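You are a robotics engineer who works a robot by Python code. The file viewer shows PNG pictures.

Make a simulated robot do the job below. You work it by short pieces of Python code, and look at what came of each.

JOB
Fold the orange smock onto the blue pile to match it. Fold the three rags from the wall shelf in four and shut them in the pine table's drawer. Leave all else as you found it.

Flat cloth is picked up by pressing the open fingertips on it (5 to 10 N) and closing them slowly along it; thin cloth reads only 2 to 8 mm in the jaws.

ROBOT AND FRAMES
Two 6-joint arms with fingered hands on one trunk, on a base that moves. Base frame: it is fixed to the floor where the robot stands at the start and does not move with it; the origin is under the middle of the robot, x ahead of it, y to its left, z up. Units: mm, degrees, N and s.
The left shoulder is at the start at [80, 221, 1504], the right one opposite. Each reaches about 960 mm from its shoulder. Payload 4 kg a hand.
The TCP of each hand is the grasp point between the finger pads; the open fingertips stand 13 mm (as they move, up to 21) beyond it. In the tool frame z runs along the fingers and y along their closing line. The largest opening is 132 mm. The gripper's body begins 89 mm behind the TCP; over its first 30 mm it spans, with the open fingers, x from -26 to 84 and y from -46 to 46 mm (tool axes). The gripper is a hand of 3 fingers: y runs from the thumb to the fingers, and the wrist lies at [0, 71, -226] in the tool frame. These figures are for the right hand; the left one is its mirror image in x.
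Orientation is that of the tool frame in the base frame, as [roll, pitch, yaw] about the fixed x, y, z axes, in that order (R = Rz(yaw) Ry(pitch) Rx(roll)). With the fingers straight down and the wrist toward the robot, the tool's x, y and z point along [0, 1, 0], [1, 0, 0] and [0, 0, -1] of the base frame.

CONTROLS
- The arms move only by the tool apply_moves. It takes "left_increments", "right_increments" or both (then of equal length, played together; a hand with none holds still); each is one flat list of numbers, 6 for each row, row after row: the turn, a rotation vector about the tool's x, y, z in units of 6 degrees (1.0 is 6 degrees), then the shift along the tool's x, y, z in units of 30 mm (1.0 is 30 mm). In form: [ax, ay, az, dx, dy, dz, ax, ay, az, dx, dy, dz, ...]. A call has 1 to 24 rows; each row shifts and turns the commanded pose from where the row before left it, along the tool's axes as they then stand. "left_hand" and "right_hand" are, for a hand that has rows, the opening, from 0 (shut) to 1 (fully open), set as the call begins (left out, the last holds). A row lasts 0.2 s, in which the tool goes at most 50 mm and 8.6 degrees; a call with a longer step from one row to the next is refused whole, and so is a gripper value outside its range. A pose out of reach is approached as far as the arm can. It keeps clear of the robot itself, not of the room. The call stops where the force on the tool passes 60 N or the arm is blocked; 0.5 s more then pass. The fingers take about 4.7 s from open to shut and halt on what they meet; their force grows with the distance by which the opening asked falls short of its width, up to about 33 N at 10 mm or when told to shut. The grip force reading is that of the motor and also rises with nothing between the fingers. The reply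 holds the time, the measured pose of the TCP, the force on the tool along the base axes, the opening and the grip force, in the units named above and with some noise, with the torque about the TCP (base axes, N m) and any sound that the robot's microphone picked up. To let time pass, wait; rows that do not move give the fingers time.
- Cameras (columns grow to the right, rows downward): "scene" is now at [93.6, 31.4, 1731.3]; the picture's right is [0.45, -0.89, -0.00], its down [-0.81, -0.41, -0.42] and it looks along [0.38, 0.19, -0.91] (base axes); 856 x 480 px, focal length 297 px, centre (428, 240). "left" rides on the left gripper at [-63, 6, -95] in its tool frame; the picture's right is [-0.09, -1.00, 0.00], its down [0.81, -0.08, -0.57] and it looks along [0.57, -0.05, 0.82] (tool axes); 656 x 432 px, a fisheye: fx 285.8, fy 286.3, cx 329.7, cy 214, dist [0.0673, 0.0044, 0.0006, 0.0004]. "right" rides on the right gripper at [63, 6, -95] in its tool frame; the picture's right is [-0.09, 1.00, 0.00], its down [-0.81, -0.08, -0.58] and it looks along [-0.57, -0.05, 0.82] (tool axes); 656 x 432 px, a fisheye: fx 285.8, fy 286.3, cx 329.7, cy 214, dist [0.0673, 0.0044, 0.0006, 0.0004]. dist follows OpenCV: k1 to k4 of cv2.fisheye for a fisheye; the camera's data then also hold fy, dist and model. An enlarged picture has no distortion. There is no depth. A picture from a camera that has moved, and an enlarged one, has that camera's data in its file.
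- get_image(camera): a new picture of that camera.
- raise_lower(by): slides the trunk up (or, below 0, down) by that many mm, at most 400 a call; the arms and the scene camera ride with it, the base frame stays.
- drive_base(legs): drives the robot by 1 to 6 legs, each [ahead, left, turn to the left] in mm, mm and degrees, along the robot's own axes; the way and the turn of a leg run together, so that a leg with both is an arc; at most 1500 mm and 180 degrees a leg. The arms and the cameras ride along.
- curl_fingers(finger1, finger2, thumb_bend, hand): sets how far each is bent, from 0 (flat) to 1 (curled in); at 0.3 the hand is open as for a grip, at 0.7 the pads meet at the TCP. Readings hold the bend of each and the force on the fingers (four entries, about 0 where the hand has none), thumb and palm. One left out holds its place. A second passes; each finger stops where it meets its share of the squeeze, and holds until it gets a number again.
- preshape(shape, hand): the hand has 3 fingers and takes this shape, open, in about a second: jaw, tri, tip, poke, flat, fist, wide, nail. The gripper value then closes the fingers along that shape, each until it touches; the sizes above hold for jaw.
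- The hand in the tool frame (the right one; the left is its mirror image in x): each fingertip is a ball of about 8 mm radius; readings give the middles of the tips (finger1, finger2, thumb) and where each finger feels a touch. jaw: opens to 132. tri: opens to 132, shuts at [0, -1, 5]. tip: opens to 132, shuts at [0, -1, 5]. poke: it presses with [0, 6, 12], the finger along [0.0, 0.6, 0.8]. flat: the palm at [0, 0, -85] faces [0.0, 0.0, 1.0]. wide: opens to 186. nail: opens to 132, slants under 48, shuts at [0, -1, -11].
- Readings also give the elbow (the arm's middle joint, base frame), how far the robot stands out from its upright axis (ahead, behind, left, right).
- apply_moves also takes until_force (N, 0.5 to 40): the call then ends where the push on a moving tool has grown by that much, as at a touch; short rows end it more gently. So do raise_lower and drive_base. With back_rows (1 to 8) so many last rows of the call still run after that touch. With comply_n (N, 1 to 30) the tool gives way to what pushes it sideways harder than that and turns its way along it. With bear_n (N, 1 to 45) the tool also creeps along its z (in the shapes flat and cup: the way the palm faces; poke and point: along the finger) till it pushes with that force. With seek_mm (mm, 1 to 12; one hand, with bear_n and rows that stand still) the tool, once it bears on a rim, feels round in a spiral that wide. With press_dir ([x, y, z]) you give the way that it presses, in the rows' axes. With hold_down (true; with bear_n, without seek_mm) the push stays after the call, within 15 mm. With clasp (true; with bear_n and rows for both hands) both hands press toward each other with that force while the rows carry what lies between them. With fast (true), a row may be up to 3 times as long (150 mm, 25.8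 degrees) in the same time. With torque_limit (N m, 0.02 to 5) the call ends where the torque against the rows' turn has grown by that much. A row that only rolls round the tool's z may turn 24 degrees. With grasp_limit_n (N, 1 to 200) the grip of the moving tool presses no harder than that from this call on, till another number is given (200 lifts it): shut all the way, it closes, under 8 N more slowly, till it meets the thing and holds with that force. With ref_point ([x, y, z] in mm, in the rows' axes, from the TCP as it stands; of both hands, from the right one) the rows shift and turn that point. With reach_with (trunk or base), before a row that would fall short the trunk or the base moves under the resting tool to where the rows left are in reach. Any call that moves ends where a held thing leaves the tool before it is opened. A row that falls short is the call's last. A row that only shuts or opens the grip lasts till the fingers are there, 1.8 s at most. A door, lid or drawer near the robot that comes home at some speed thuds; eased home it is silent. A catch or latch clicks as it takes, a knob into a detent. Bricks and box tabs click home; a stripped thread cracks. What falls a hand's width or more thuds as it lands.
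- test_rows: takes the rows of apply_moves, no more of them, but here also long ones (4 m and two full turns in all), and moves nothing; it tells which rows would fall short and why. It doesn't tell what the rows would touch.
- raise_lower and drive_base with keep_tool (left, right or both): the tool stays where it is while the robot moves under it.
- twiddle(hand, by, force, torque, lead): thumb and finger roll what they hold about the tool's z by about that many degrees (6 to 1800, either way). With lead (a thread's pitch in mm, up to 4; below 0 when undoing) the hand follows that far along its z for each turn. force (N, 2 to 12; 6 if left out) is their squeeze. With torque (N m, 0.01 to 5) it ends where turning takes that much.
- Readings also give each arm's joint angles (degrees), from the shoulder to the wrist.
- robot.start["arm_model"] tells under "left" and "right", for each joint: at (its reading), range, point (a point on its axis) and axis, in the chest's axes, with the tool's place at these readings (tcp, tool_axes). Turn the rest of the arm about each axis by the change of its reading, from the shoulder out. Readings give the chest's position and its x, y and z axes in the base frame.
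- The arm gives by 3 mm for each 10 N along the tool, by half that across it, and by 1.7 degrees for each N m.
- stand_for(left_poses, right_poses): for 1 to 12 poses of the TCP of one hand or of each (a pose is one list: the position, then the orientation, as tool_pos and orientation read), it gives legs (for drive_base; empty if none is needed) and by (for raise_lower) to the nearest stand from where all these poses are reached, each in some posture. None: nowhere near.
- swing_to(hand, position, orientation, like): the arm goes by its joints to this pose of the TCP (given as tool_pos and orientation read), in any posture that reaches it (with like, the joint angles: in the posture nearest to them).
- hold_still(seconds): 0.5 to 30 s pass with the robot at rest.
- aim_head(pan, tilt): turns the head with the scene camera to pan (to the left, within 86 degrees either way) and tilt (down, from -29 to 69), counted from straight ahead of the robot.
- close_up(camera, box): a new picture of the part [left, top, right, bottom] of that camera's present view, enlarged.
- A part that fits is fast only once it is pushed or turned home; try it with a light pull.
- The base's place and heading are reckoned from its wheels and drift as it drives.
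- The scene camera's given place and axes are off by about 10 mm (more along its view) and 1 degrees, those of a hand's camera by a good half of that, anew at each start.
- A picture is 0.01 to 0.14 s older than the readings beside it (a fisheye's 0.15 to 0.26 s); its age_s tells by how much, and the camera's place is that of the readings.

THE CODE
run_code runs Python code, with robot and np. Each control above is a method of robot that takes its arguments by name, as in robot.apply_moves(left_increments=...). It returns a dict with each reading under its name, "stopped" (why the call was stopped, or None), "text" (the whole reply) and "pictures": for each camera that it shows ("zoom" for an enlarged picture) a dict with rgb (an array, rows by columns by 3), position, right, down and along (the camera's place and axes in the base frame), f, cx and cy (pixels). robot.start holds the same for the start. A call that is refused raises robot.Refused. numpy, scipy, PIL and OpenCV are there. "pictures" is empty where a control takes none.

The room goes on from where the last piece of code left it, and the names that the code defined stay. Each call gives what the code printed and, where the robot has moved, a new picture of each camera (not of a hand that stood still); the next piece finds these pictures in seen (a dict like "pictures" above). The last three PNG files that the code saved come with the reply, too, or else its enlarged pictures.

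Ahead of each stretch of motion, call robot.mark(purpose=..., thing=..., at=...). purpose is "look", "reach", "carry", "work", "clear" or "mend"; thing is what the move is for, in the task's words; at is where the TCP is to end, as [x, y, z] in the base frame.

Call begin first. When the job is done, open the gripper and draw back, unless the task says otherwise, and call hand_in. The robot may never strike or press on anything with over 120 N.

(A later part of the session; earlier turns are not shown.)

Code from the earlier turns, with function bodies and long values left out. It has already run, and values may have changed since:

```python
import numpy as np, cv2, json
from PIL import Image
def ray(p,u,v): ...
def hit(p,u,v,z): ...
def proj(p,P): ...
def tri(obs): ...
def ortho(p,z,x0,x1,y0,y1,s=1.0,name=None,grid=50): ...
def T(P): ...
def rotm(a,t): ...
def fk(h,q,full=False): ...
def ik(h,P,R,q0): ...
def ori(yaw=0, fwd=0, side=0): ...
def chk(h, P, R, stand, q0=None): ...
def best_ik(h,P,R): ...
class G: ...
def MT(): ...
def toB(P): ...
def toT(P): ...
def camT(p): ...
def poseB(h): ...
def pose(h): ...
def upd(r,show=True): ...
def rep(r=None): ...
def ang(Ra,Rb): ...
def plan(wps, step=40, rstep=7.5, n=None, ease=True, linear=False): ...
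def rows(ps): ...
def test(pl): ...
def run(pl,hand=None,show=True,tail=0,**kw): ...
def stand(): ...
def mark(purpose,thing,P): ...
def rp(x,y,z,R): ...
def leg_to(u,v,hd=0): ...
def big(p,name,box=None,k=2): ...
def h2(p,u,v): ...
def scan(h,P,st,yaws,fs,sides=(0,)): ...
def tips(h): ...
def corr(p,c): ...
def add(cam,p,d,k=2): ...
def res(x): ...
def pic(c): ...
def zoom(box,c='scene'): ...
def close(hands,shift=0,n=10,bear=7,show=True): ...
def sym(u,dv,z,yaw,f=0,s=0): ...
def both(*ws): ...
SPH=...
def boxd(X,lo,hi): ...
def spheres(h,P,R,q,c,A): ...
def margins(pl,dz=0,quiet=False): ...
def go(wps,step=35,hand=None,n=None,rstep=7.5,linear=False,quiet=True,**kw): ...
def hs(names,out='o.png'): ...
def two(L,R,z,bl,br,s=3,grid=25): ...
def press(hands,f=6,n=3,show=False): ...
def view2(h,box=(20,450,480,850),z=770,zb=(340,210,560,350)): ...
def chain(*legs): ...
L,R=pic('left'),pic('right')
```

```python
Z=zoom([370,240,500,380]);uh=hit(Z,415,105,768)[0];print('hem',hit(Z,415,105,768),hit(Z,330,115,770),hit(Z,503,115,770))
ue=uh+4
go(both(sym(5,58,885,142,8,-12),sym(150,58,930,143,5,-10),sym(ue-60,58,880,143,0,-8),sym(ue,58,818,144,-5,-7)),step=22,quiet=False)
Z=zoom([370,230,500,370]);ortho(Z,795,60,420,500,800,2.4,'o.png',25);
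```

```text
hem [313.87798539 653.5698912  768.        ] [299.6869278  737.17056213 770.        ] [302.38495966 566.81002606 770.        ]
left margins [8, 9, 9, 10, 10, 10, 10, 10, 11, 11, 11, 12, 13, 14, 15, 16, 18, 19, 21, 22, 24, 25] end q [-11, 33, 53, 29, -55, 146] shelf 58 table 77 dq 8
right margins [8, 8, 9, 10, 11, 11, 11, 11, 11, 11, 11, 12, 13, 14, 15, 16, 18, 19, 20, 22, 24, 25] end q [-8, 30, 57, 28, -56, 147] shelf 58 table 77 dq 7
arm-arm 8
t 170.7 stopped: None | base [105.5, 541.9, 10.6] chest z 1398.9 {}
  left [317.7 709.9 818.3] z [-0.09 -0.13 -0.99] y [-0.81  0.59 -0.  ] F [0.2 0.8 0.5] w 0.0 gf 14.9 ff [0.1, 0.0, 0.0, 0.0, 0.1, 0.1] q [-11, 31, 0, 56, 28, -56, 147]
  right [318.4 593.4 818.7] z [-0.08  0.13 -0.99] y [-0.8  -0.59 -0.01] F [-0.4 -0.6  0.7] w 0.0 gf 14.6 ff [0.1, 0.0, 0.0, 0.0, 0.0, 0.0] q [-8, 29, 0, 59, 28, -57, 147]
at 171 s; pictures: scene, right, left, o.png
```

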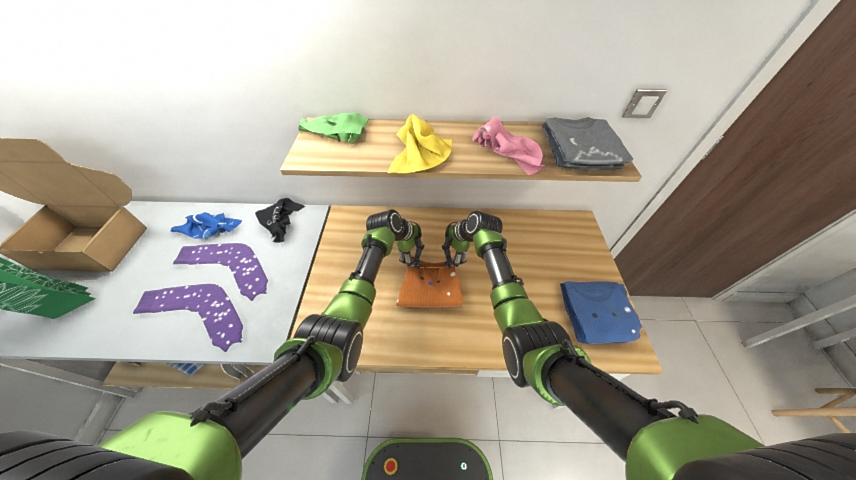

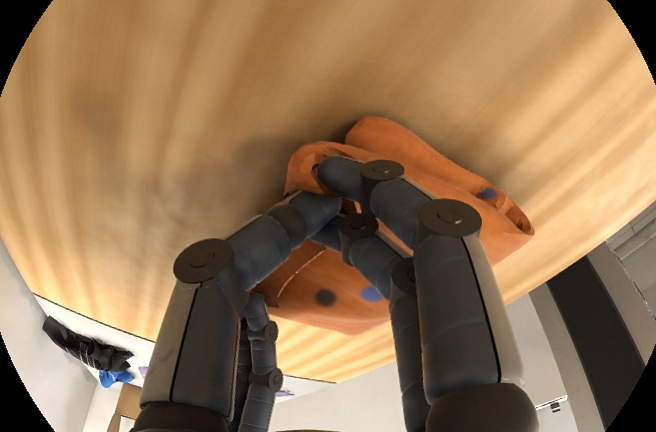

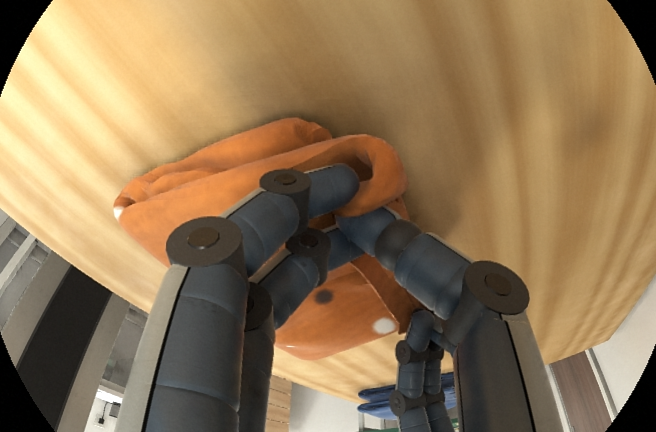

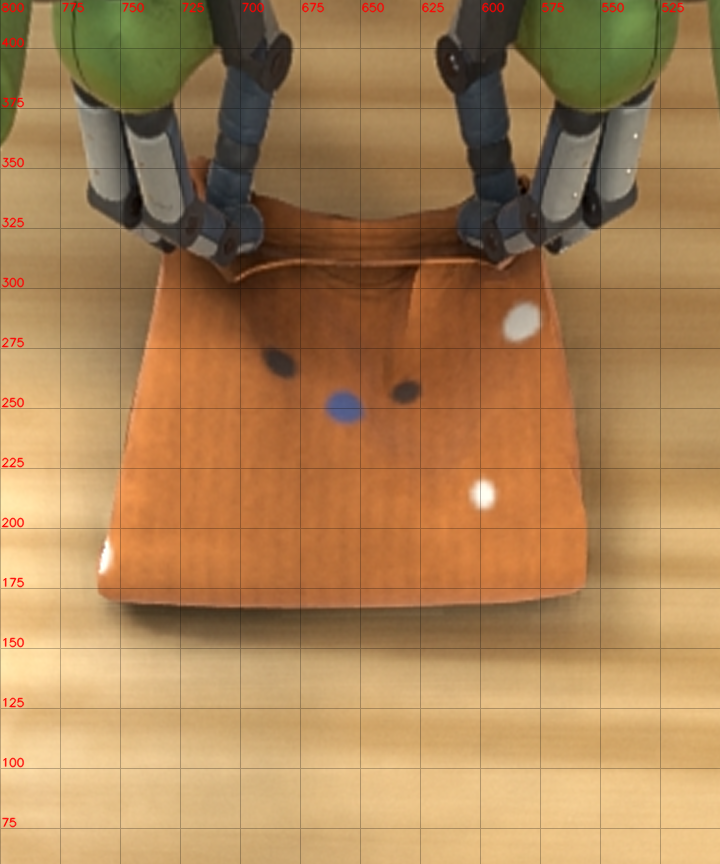

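```python
zoom([390,245,475,300]);zoom([260,110,460,350],'left');zoom([210,110,410,350],'right');
```

```text
at 171 s; pictures: 185_zoom.png, 186_zoom.png, 187_zoom.png
```

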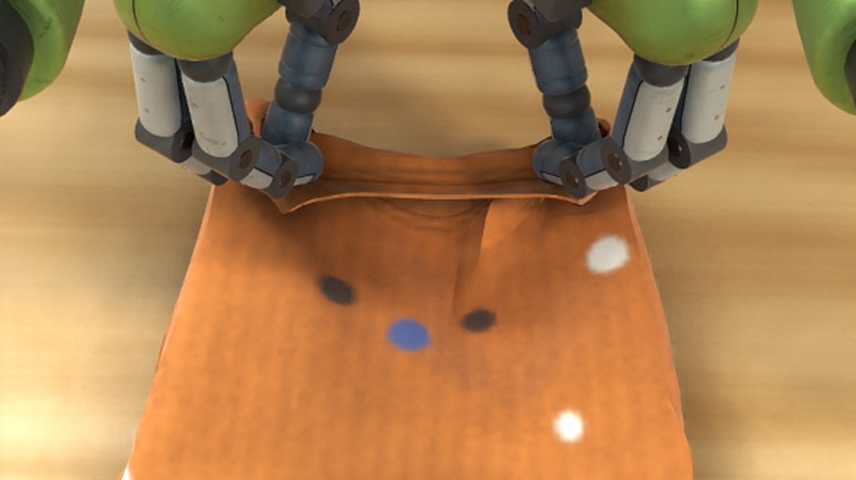

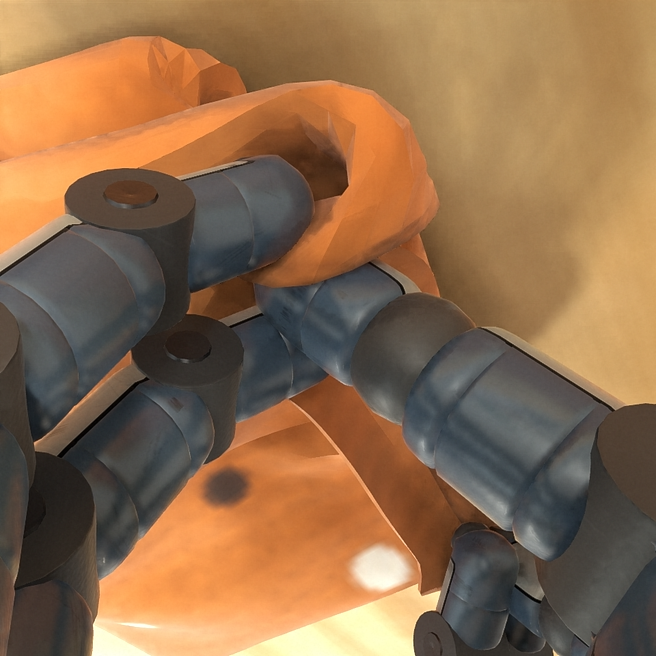

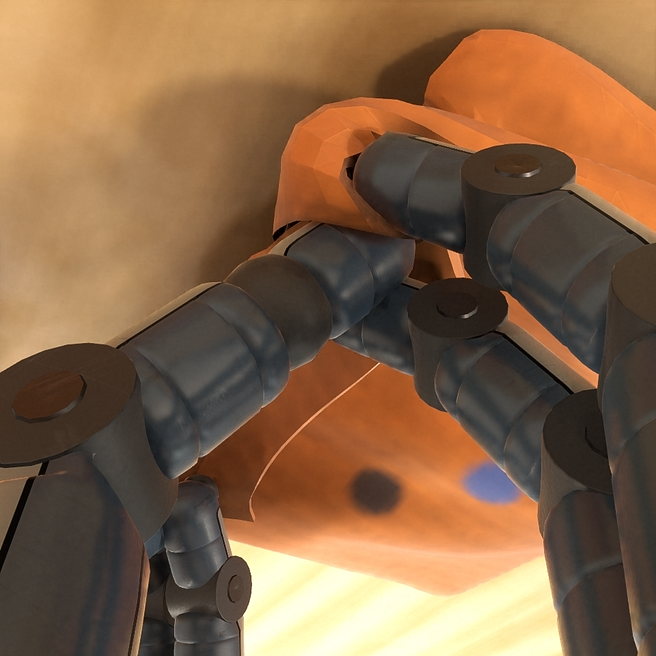

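```python
mark('mend','orange smock (shorten the upper half)',[283,709,818])
go(both(sym(235,58,885,143,2,-8),sym(135,58,905,143,6,-10),sym(215,58,875,143,2,-8),sym(283,58,818,144,-8,-8)),step=22,quiet=False)
Z=zoom([370,230,500,370]);ortho(Z,795,60,420,500,800,2.4,'o.png',25);
```

```text
left margins [24, 22, 20, 19, 18, 17, 16, 14, 13, 13, 13, 13, 14, 15, 17, 17, 19, 20, 21, 22] end q [-11, 27, 62, 28, -61, 149] shelf 61 table 75 dq 8
right margins [24, 22, 20, 19, 18, 17, 16, 14, 13, 13, 13, 13, 14, 15, 17, 17, 18, 20, 21, 22] end q [-8, 25, 66, 28, -62, 150] shelf 60 table 75 dq 7
arm-arm 9
t 175.4 stopped: None | base [105.5, 541.9, 10.6] chest z 1398.9 {}
  left [283.  708.7 818.3] z [-0.13 -0.14 -0.98] y [-0.8   0.6   0.02] F [0.  1.3 0.6] w 0.0 gf 15.0 ff [0.0, 0.0, 0.0, 0.0, 0.1, 0.0] q [-11, 26, 0, 64, 28, -61, 150]
  right [282.9 592.7 818.4] z [-0.14  0.14 -0.98] y [-0.8  -0.6   0.03] F [-0.5 -0.3  0.2] w 0.0 gf 15.0 ff [0.0, 0.0, 0.0, 0.0, 0.1, 0.0] q [-8, 25, 0, 66, 28, -62, 150]
at 175 s; pictures: scene, right, left, o.png
```

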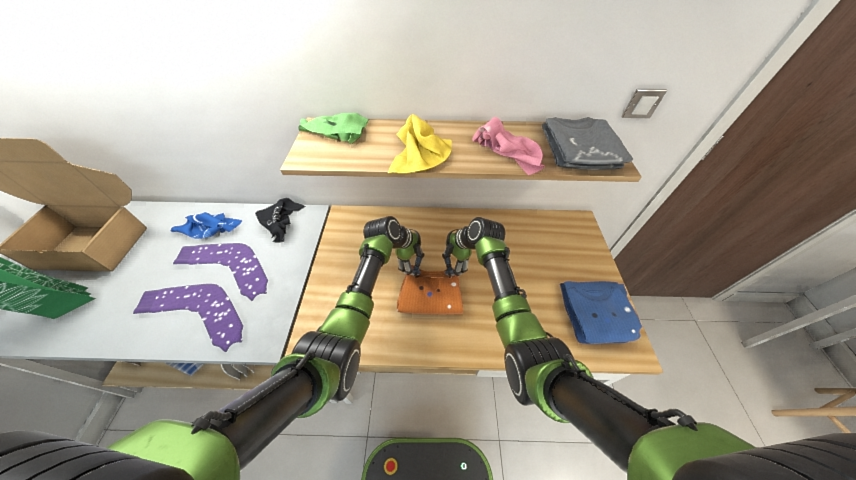

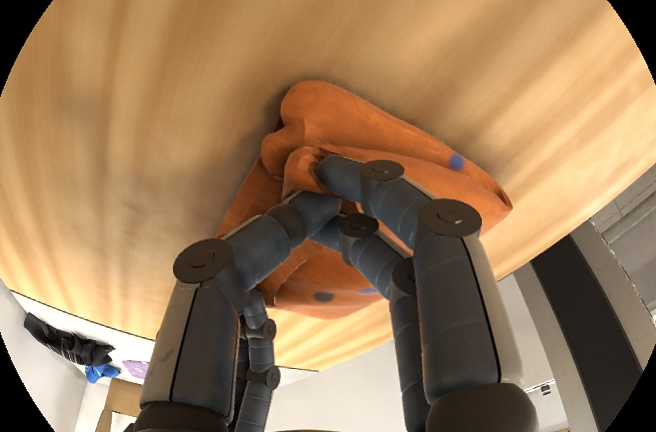

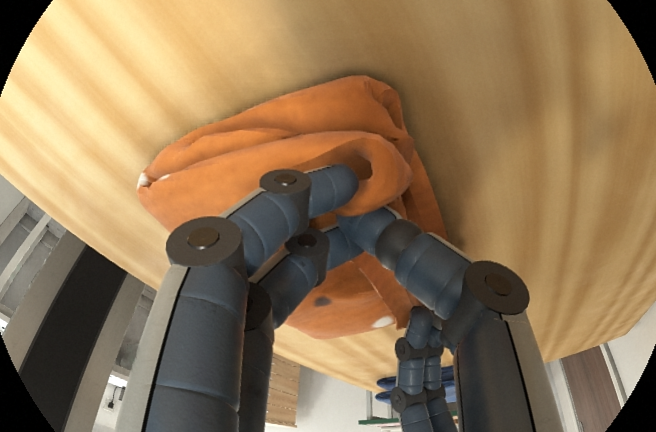

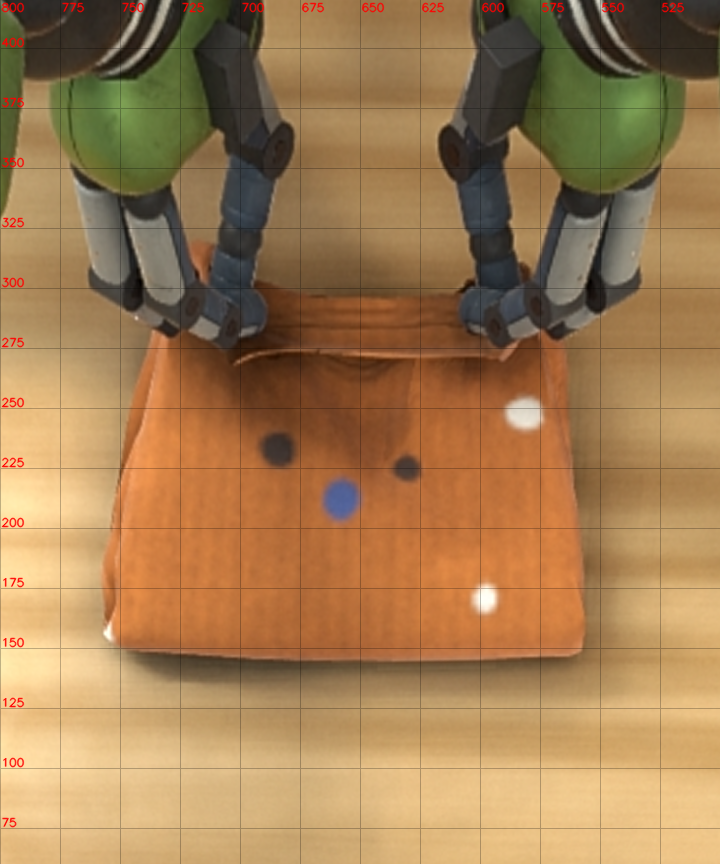

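```python
mark('clear','collar of the orange smock (turn it out flat)',[365,716,812])
go(both(sym(284,60,819,144,-6,-8)),n=4,hand=0.15,show=False)
go(both(sym(325,61,817,144,5,-8),sym(365,63,808,144,15,-8)),step=12,quiet=False)
Z=zoom([390,240,475,320]);
```

```text
arm-arm 10
left margins [23, 24, 26, 28, 30, 32, 35, 38, 39] end q [-11, 27, 56, 37, -34, 132] shelf 82 table 48 dq 3
right margins [23, 24, 26, 27, 29, 31, 34, 37, 38] end q [-8, 25, 59, 36, -35, 133] shelf 83 table 48 dq 3
arm-arm 14
t 179.9 stopped: None | base [105.5, 541.9, 10.6] chest z 1398.9 {}
  left [364.2 714.  808.8] z [ 0.26 -0.13 -0.96] y [-0.78  0.56 -0.29] F [-0.6  0.1  0.6] w 19.4 gf 0.1 ff [0.1, 0.0, 0.0, 0.1, 0.1, 0.0] q [-11, 26, 0, 57, 35, -35, 133]
  right [365.  587.7 808.6] z [ 0.26  0.13 -0.96] y [-0.79 -0.55 -0.29] F [-0.3 -0.8 -1.3] w 18.4 gf 0.1 ff [0.0, 0.1, 0.0, 0.0, 0.1, 0.0] q [-8, 24, 0, 61, 34, -35, 135]
at 180 s; pictures: scene, right, left, 193_zoom.png
```

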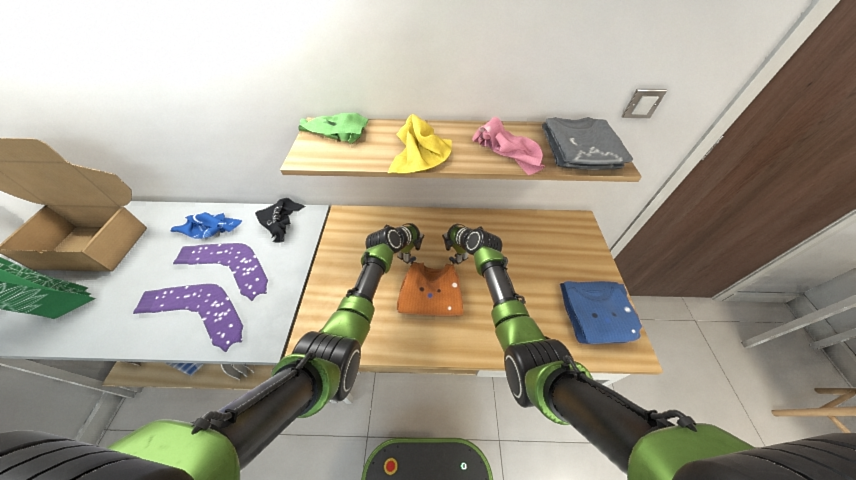

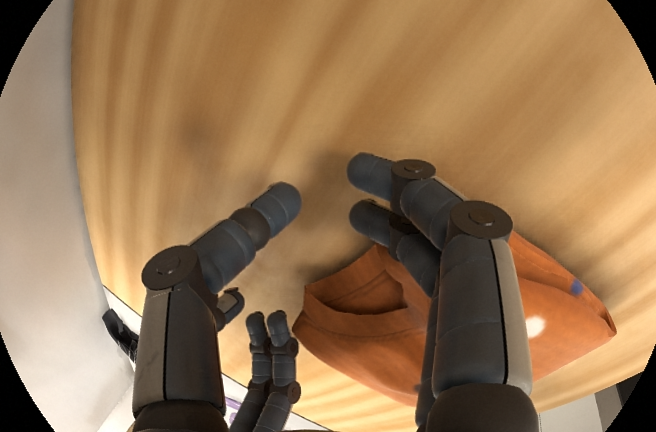

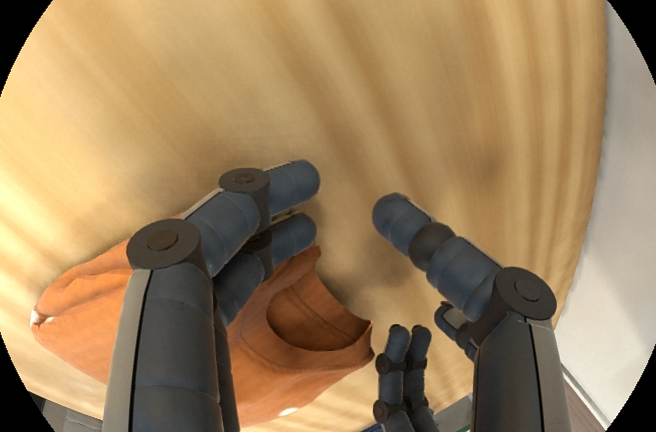

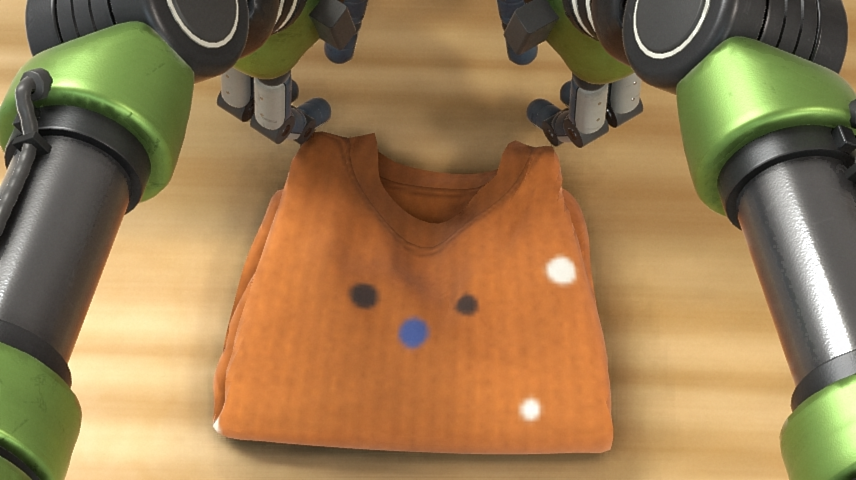

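```python
VC=655
mark('reach','folded orange smock',[300,775,845])
go(both(sym(350,90,840,125,12,-12),sym(300,115,850,92,8,-18)),step=25,hand=0.45,quiet=False)
Za=zoom([385,245,480,325]);Zb=zoom([330,100,656,400],'left');Zc=zoom([0,100,326,400],'right')
Image.fromarray(Za['rgb']).save('a.png');Image.fromarray(Zb['rgb']).save('b.png');Image.fromarray(Zc['rgb']).save('c.png')
```

```text
left margins [43, 49, 57, 56, 50, 43, 37, 32, 29] end q [2, 27, 62, 59, -85, 84] shelf 69 table 55 dq 7
right margins [41, 48, 55, 56, 49, 43, 37, 32, 29] end q [4, 26, 65, 59, -85, 85] shelf 70 table 54 dq 7
arm-arm 30
t 182.4 stopped: None | base [105.5, 541.9, 10.6] chest z 1398.9 {}
  left [300.9 770.2 849.9] z [ 0.14 -0.31 -0.94] y [-0.04  0.95 -0.32] F [-0.   0.5  0.2] w 58.7 gf 0.0 ff [0.0, 0.0, 0.0, 0.0, 0.0, 0.0] q [2, 27, 0, 62, 59, -85, 84]
  right [299.6 539.5 850. ] z [ 0.14  0.31 -0.94] y [-0.03 -0.95 -0.31] F [ 0.5  0.  -0.6] w 58.0 gf 0.0 ff [0.0, 0.0, 0.1, 0.0, 0.1, 0.0] q [4, 25, 0, 66, 59, -86, 85]
at 182 s; pictures: scene, right, left, a.png, b.png, c.png
```

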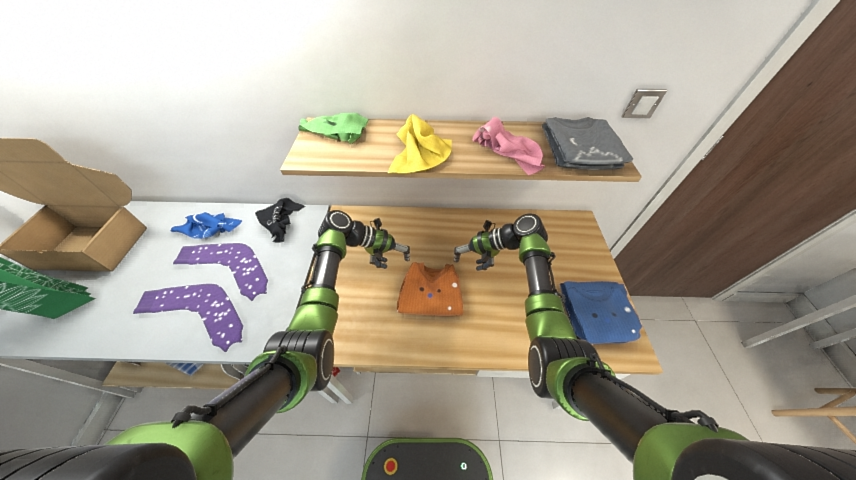

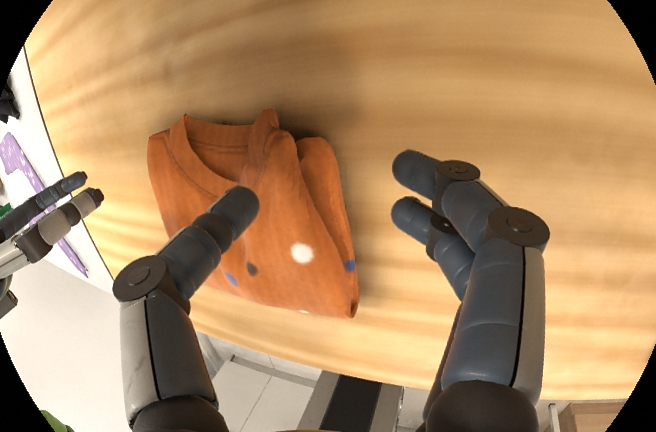

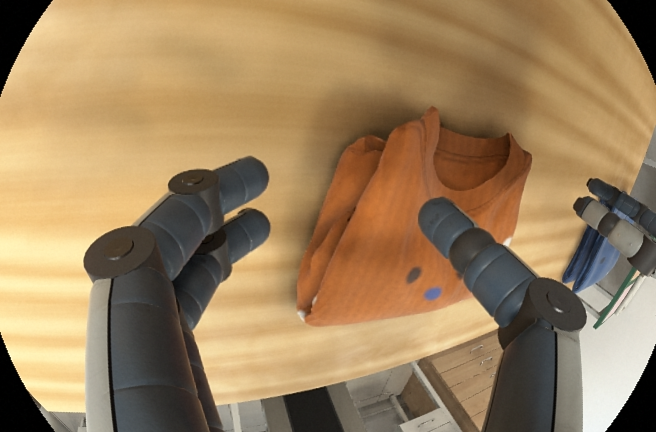

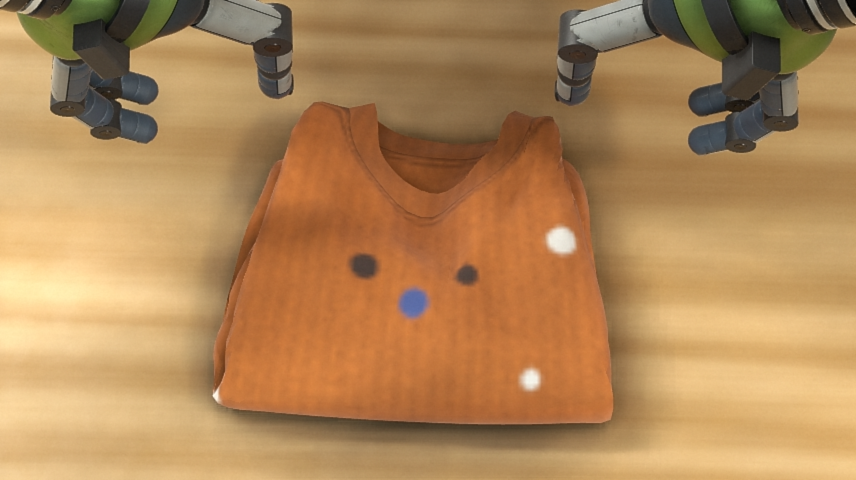

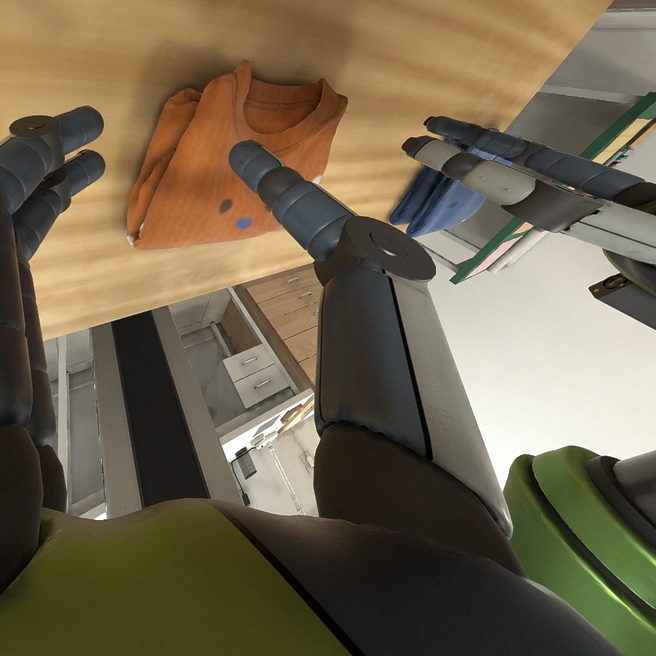

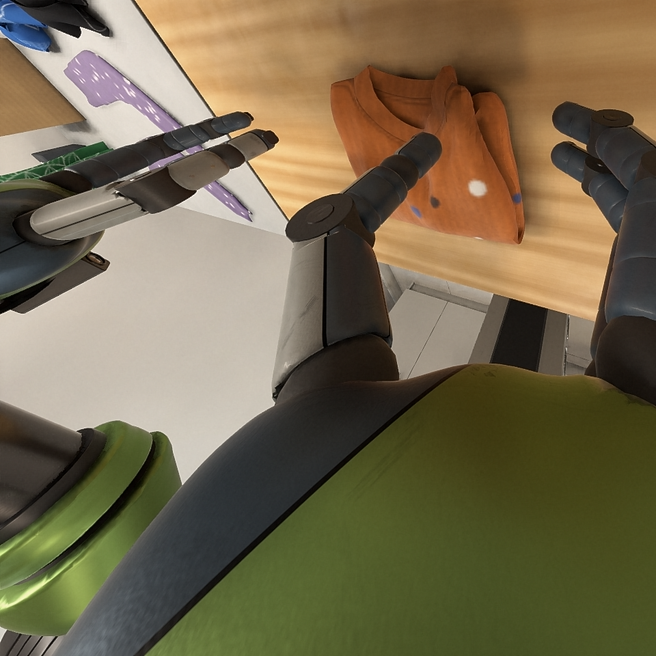

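```python
L,R=pic('left'),pic('right')
for n,o in {'blue':[(Za,413,303),(Zb,243,223),(Zc,416,213)],'dark L':[(Za,364,266),(Zb,226,205)],'white':[(Za,561,240),(Zc,478,188)],'dark R':[(Za,467,274),(Zc,434,202)],
 'tipL':[(Zb,246,61),(Zc,369,65)],'tipR':[(Zb,323,79),(Zc,450,67)],'shL':[(Za,316,102),(Zc,331,86)],'shR':[(Za,552,117),(Zb,347,96)],'hemL':[(Za,279,161),(Zb,175,95)],'hemR':[(Za,574,166),(Zc,497,95)],'nearL':[(Za,216,398),(Zb,132,241)],'nearR':[(Za,611,417),(Zc,519,242)]}.items():
    X,e=tri(o);print(n,X.round(),np.round(e,1))
two(L,R,772,(120,380,620,800),(120,380,510,690),s=3)
Zp=zoom([545,270,660,355]);ortho(Zp,798,30,330,-20,290,3,'p.png',25);
```

```text
blue [200. 658. 807.] [1.4 1.7 1.3]
dark L [224. 683. 803.] [0.4 0.4]
white [239. 580. 807.] [0.7 0.7]
dark R [218. 630. 808.] [0.9 0.9]
tipL [341. 682. 778.] [0.3 0.3]
tipR [334. 599. 781.] [0.3 0.3]
shL [329. 712. 798.] [0.1 0.1]
shR [323. 580. 795.] [0.1 0.1]
hemL [311. 733. 766.] [1.1 1.1]
hemR [307. 567. 770.] [0.2 0.2]
nearL [164. 757. 771.] [0.3 0.3]
nearR [152. 558. 782.] [1.8 1.8]
at 182 s; pictures: o.png, p.png
```

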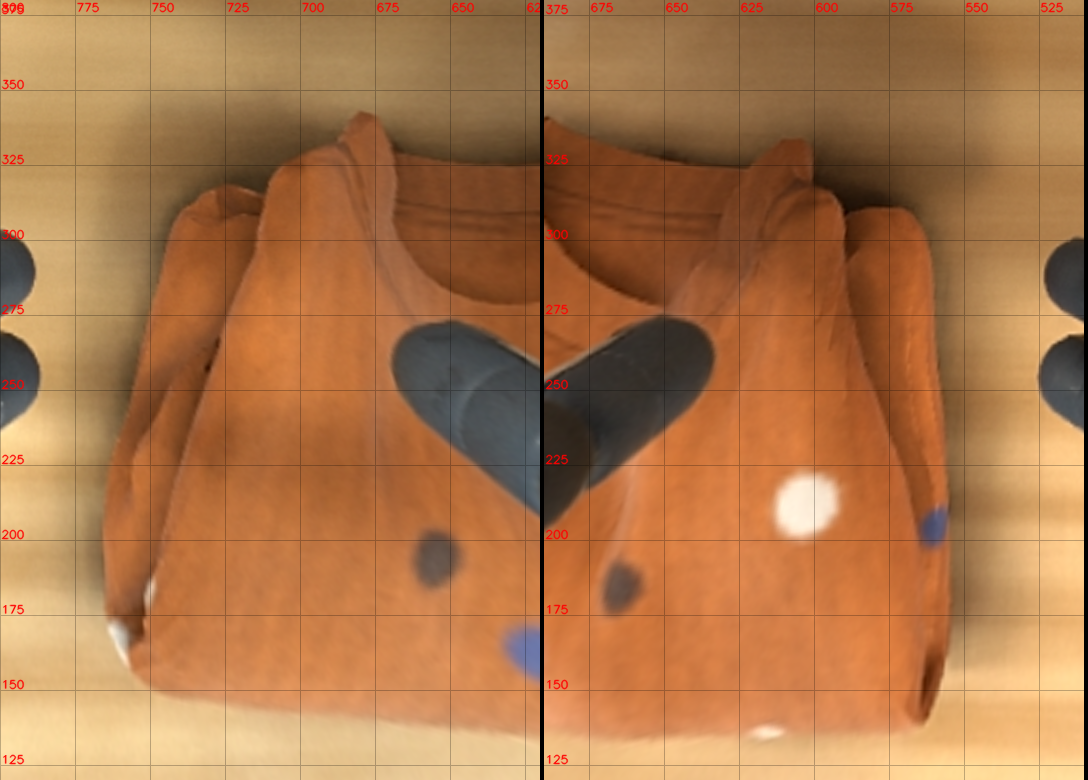

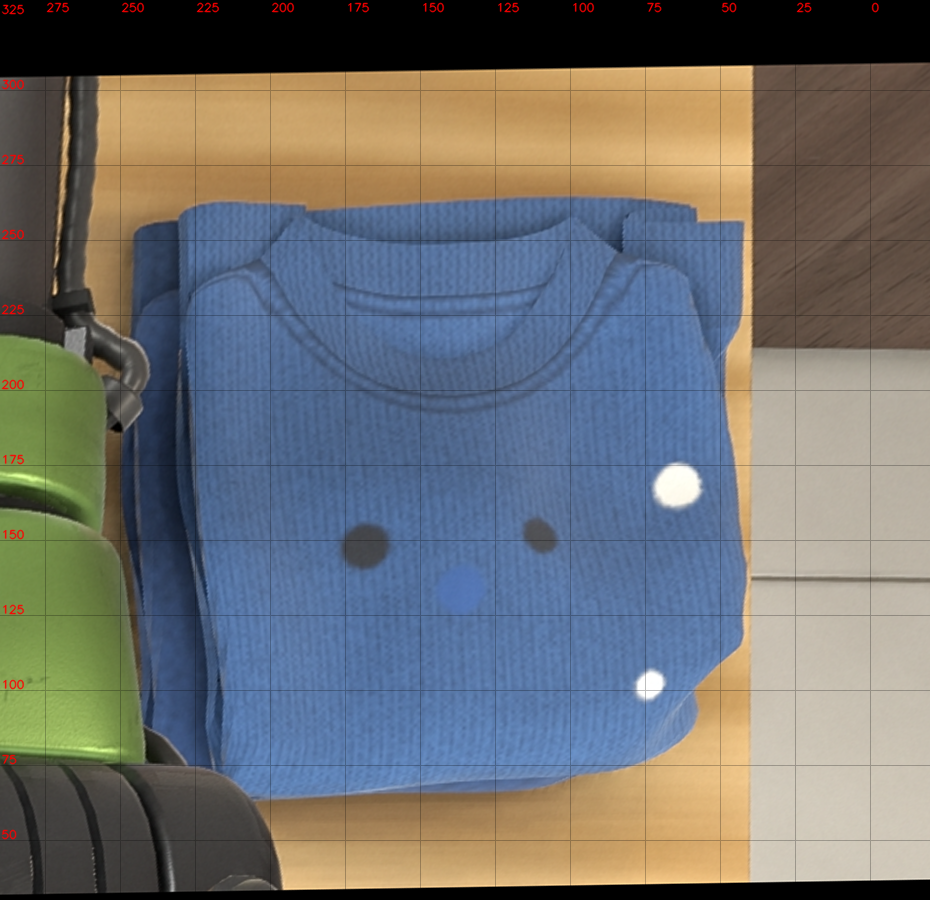

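```python
mark('reach','folded orange smock',[289,729,781])
go({'left':[((291,733,815),ori(92,4,-13)),((289,729,787),ori(92,3,-12))],'right':[((288,571,815),ori(-92,4,13)),((286,574,787),ori(-92,3,12))]},step=14,hand=0.40,quiet=False,show=False)
press(['left','right'],f=7,show=True);print(tips('left').round(),tips('right').round())
```

```text
left margins [30, 31, 32, 33, 34, 36, 37, 38] end q [-4, 32, 47, 54, -77, 82] shelf 70 table 33 dq 3
right margins [29, 30, 31, 32, 33, 34, 36, 36] end q [-2, 29, 52, 53, -78, 84] shelf 71 table 33 dq 2
arm-arm 7
t 186.7 stopped: None | base [105.5, 541.9, 10.6] chest z 1399.0 {}
  left [289.  727.8 781.7] z [ 0.05 -0.21 -0.98] y [-0.03  0.98 -0.21] F [-1.3  1.2  5.6] w 53.4 gf 0.1 ff [0.0, 4.3, 0.0, 0.1, 0.0, 0.1] q [-4, 32, 0, 46, 54, -76, 81]
  right [286.7 575.6 780.9] z [ 0.05  0.21 -0.98] y [-0.04 -0.98 -0.21] F [-0.5 -1.   4.1] w 53.0 gf 0.0 ff [0.1, 2.6, 0.0, 0.0, 0.0, 0.0] q [-2, 29, 0, 50, 54, -78, 82]
[[301. 761. 770.]
 [276. 759. 770.]
 [290. 692. 785.]] [[298. 543. 769.]
 [274. 545. 769.]
 [288. 612. 784.]]
at 187 s; pictures: scene, right, left
```

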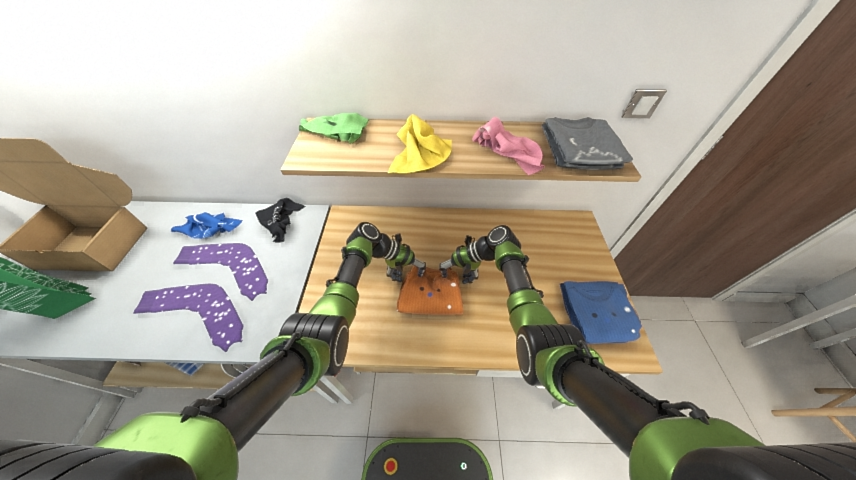

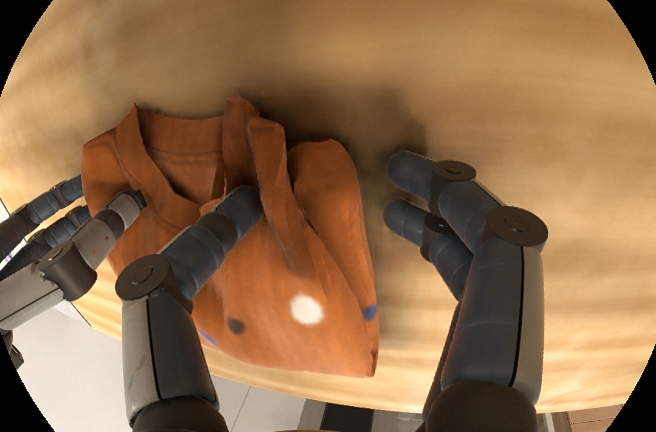

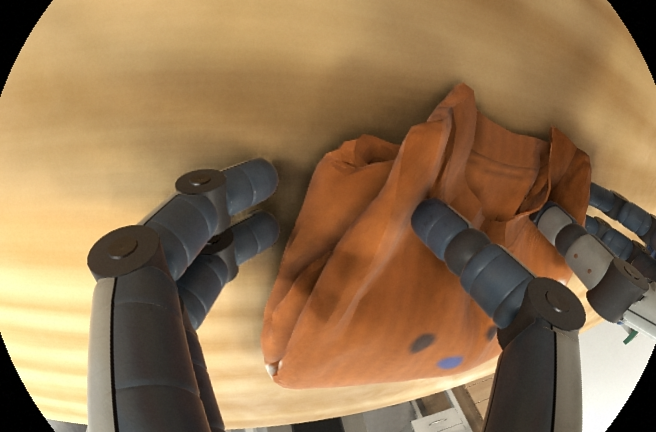

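```python
mark('carry','folded orange smock',[130,729,985])
k={}
for h in('left','right'):
    P,Rm_=pose(h);d=Rm_.T@np.array([0,(-4 if h=='left' else 4),-4.5]);Rr=np.zeros((12,6));Rr[:8,3:]=d/8/30
    k[h+'_increments']=Rr.ravel().tolist();k[h+'_hand']=0.0
upd(robot.apply_moves(bear_n=7,**k))
PLp,_=pose('left');PRp,_=pose('right')
go({'left':[(PLp+[-8,2,55],ori(92,18,-12))],'right':[(PRp+[-8,-2,55],ori(-92,18,12))]},step=12,rstep=4)
zoom([380,230,485,330]);
```

```text
t 191.9 stopped: None | base [105.5, 541.9, 10.6] chest z 1399.0 {}
  left [290.4 722.9 777. ] z [ 0.06 -0.21 -0.98] y [-0.03  0.98 -0.21] F [-1.3  2.2  7.6] w 11.2 gf 32.8 ff [0.0, 0.0, 0.0, 0.0, 0.0, 0.0] q [-5, 33, 0, 43, 54, -75, 80]
  right [287.9 580.3 776.5] z [ 0.06  0.21 -0.98] y [-0.03 -0.98 -0.21] F [-0.1 -1.4  7. ] w 11.6 gf 32.9 ff [0.0, 0.0, 0.0, 0.0, 0.1, 0.0] q [-2, 30, 0, 48, 54, -76, 82]
arm-arm -4
Traceback (most recent call last):
  File "code74", line 9, in <module>
    go({'left':[(PLp+[-8,2,55],ori(92,18,-12))],'right':[(PRp+[-8,-2,55],ori(-92,18,12))]},step=12,rstep=4)
    ~~^^^^^^^^^^^^^^^^^^^^^^^^^^^^^^^^^^^^^^^^^^^^^^^^^^^^^^^^^^^^^^^^^^^^^^^^^^^^^^^^^^^^^^^^^^^^^^^^^^^^^
  File "code31", line 20, in go
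    assert margins(pl,quiet=quiet),'path not ok'
           ~~~~~~~^^^^^^^^^^^^^^^^
AssertionError: path not ok
at 192 s; pictures: scene, right, left
```

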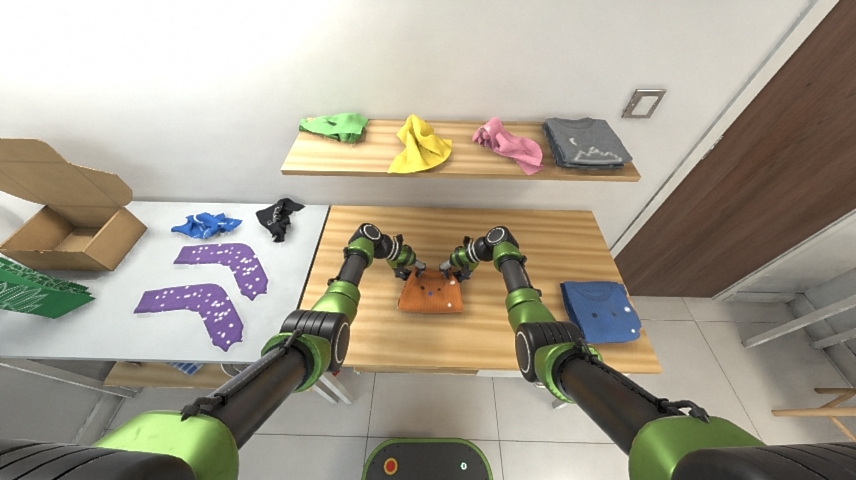

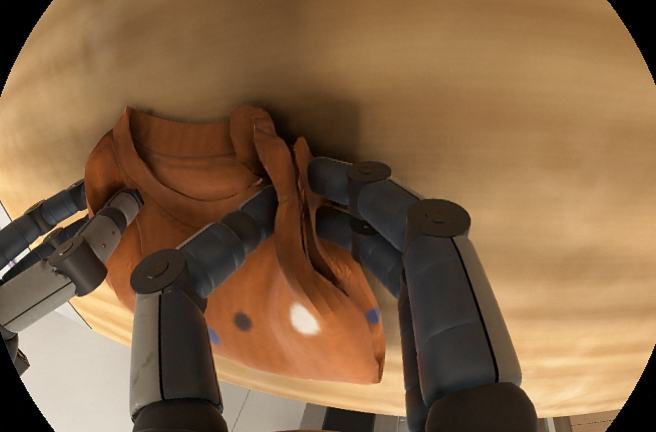

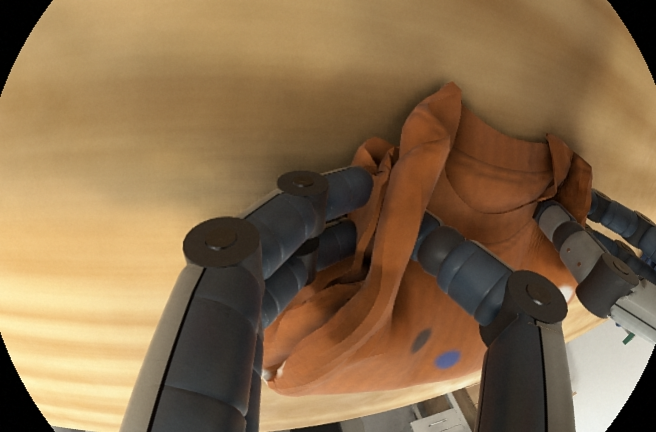

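```python
SPH[0]=((0,56,-40),19);SPH[1]=((0,-52,-40),18)
go({'left':[(PLp+[-10,2,60],ori(92,18,-13)),((215,726,920),ori(92,34,-16)),((150,726,985),ori(92,40,-20))],'right':[(PRp+[-10,-2,60],ori(-92,18,13)),((215,578,920),ori(-92,34,16)),((150,578,985),ori(-92,40,20))]},step=20,rstep=5,quiet=False)
zoom([370,210,490,340]);
```

```text
left margins [39, 39, 40, 41, 41, 42, 43, 44, 42, 37, 33, 29, 26, 23, 21] end q [-6, -12, 125, 56, -66, 88] shelf 103 table 32 dq 9
right margins [38, 38, 39, 40, 41, 42, 43, 44, 40, 36, 32, 28, 24, 21, 20] end q [-3, -14, 126, 56, -66, 88] shelf 105 table 32 dq 9
arm-arm 22
t 195.7 stopped: None | base [105.5, 541.9, 10.6] chest z 1398.9 {}
  left [150.8 724.6 983.3] z [ 0.64 -0.26 -0.73] y [-0.03  0.93 -0.36] F [-1.1 -0.2 -0.3] w 11.0 gf 33.1 ff [0.0, 0.0, 0.0, 0.1, 0.0, 0.1] q [-6, -12, 0, 125, 55, -66, 89]
  right [149.9 578.6 982.1] z [ 0.64  0.26 -0.72] y [-0.03 -0.93 -0.36] F [ 1.5 -0.9 -3.4] w 11.2 gf 33.2 ff [0.0, 0.0, 0.1, 0.1, 0.0, 0.1] q [-3, -14, 0, 126, 56, -66, 88]
at 196 s; pictures: scene, right, left, 210_zoom.png
```

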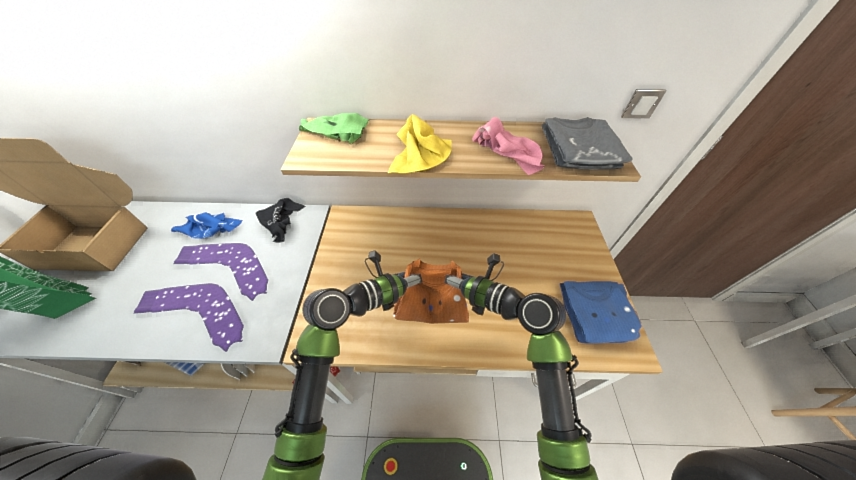

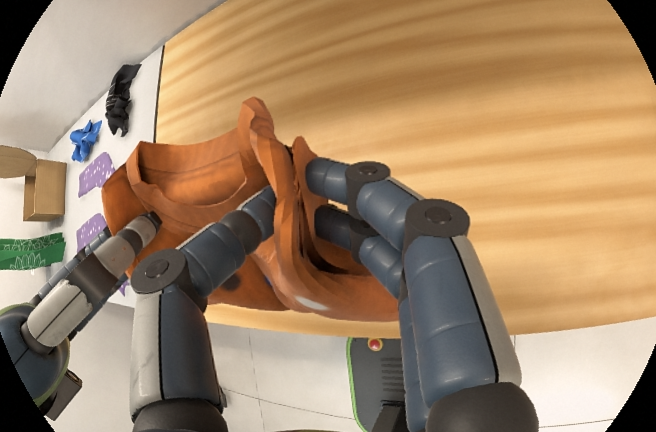

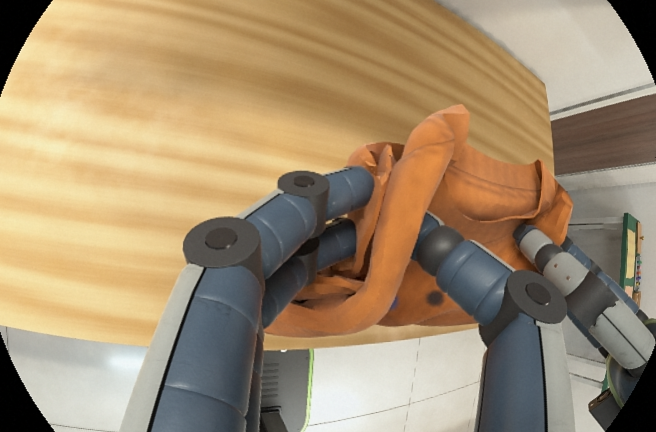

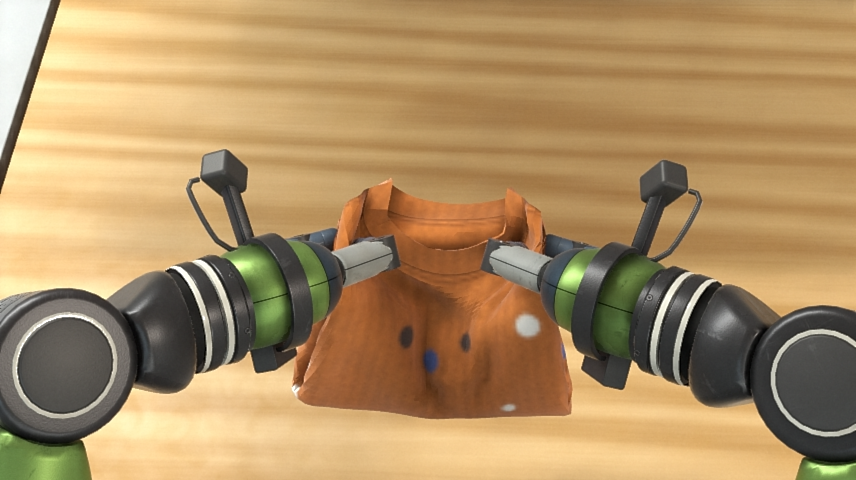

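```python
mark('carry','folded orange smock',[105,215,985])
leg=leg_to(-400,140,0.3);print(leg)
r=upd(robot.drive_base(legs=[leg]));print(stand())
S=pic('scene');Z=zoom([300,190,560,380]);ortho(Z,761,-40,660,-60,520,1.3,'o.png');
```

```text
[-51.9501278274988, -508.36326683137366, -0.9997861037558334]
t 199.1 stopped: None | base [137.4, 45.1, 9.7] chest z 1398.9 {}
  left [106.1 221.9 982.8] z [ 0.64 -0.27 -0.73] y [-0.02  0.93 -0.36] F [-1.3 -0.6  0.1] w 11.0 gf 33.1 ff [0.1, 0.0, 0.0, 0.0, 0.1, 0.1] q [-6, -12, 0, 125, 55, -66, 89]
  right [103.9  76.3 982.2] z [ 0.64  0.25 -0.72] y [-0.04 -0.93 -0.36] F [ 1.1  0.3 -2.9] w 11.2 gf 33.1 ff [0.0, 0.0, 0.0, 0.0, 0.0, 0.0] q [-3, -14, 0, 126, 56, -66, 88]
[-400.5418366   154.66943338 1398.9       ]
at 199 s; pictures: scene, right, left, o.png
```

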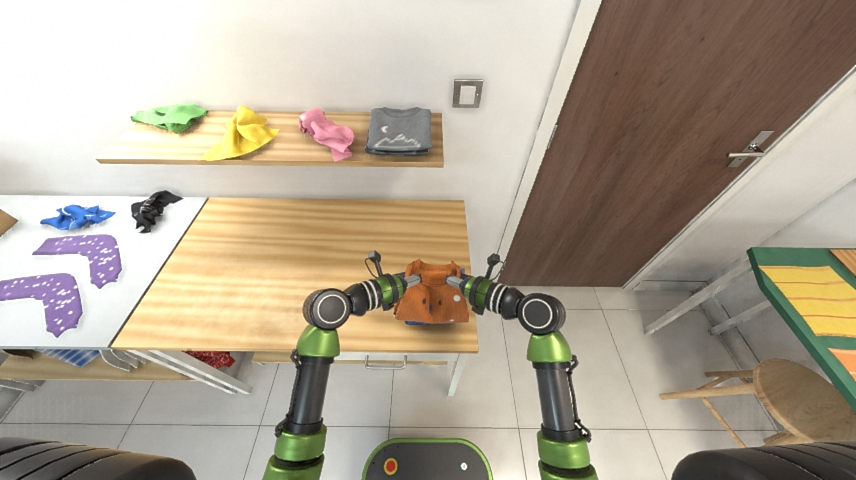

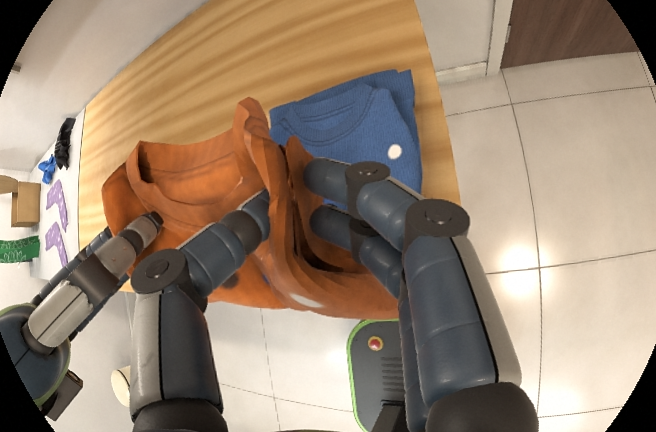

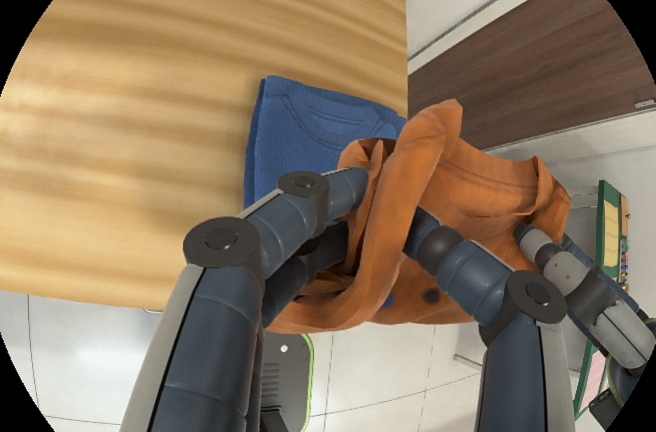

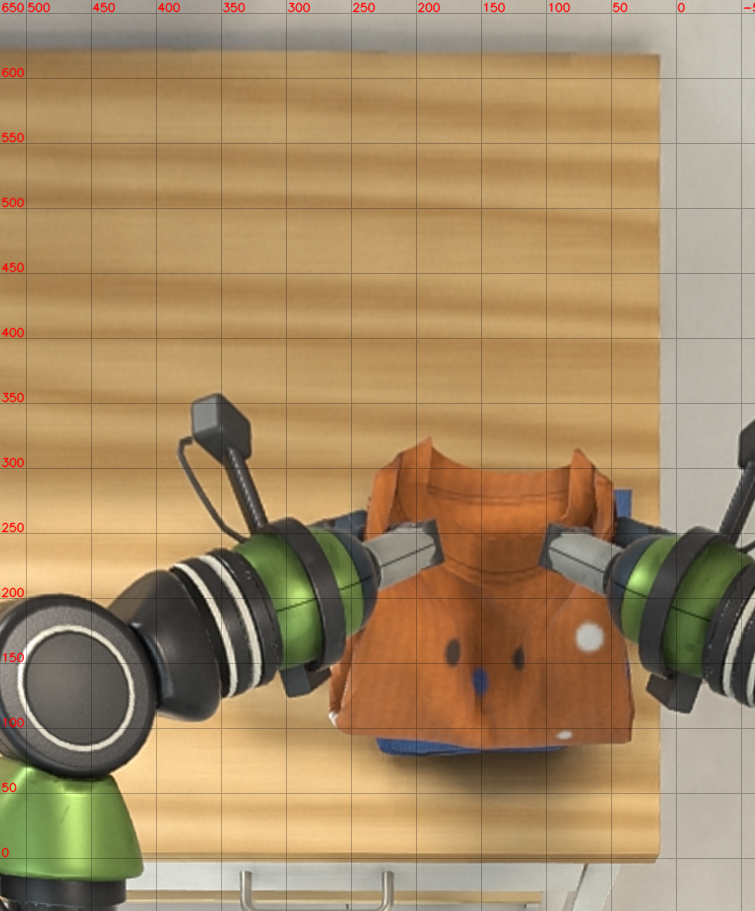

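```python
L,R=pic('left'),pic('right');two(L,R,797,(20,320,0,290),(20,320,0,290),s=2.6)
Za=zoom([385,255,480,335]);Image.fromarray(Za['rgb']).save('a.png');big(R,'r.png',(180,50,480,340),3)
```

```text
at 199 s; pictures: o.png, a.png, r.png
```

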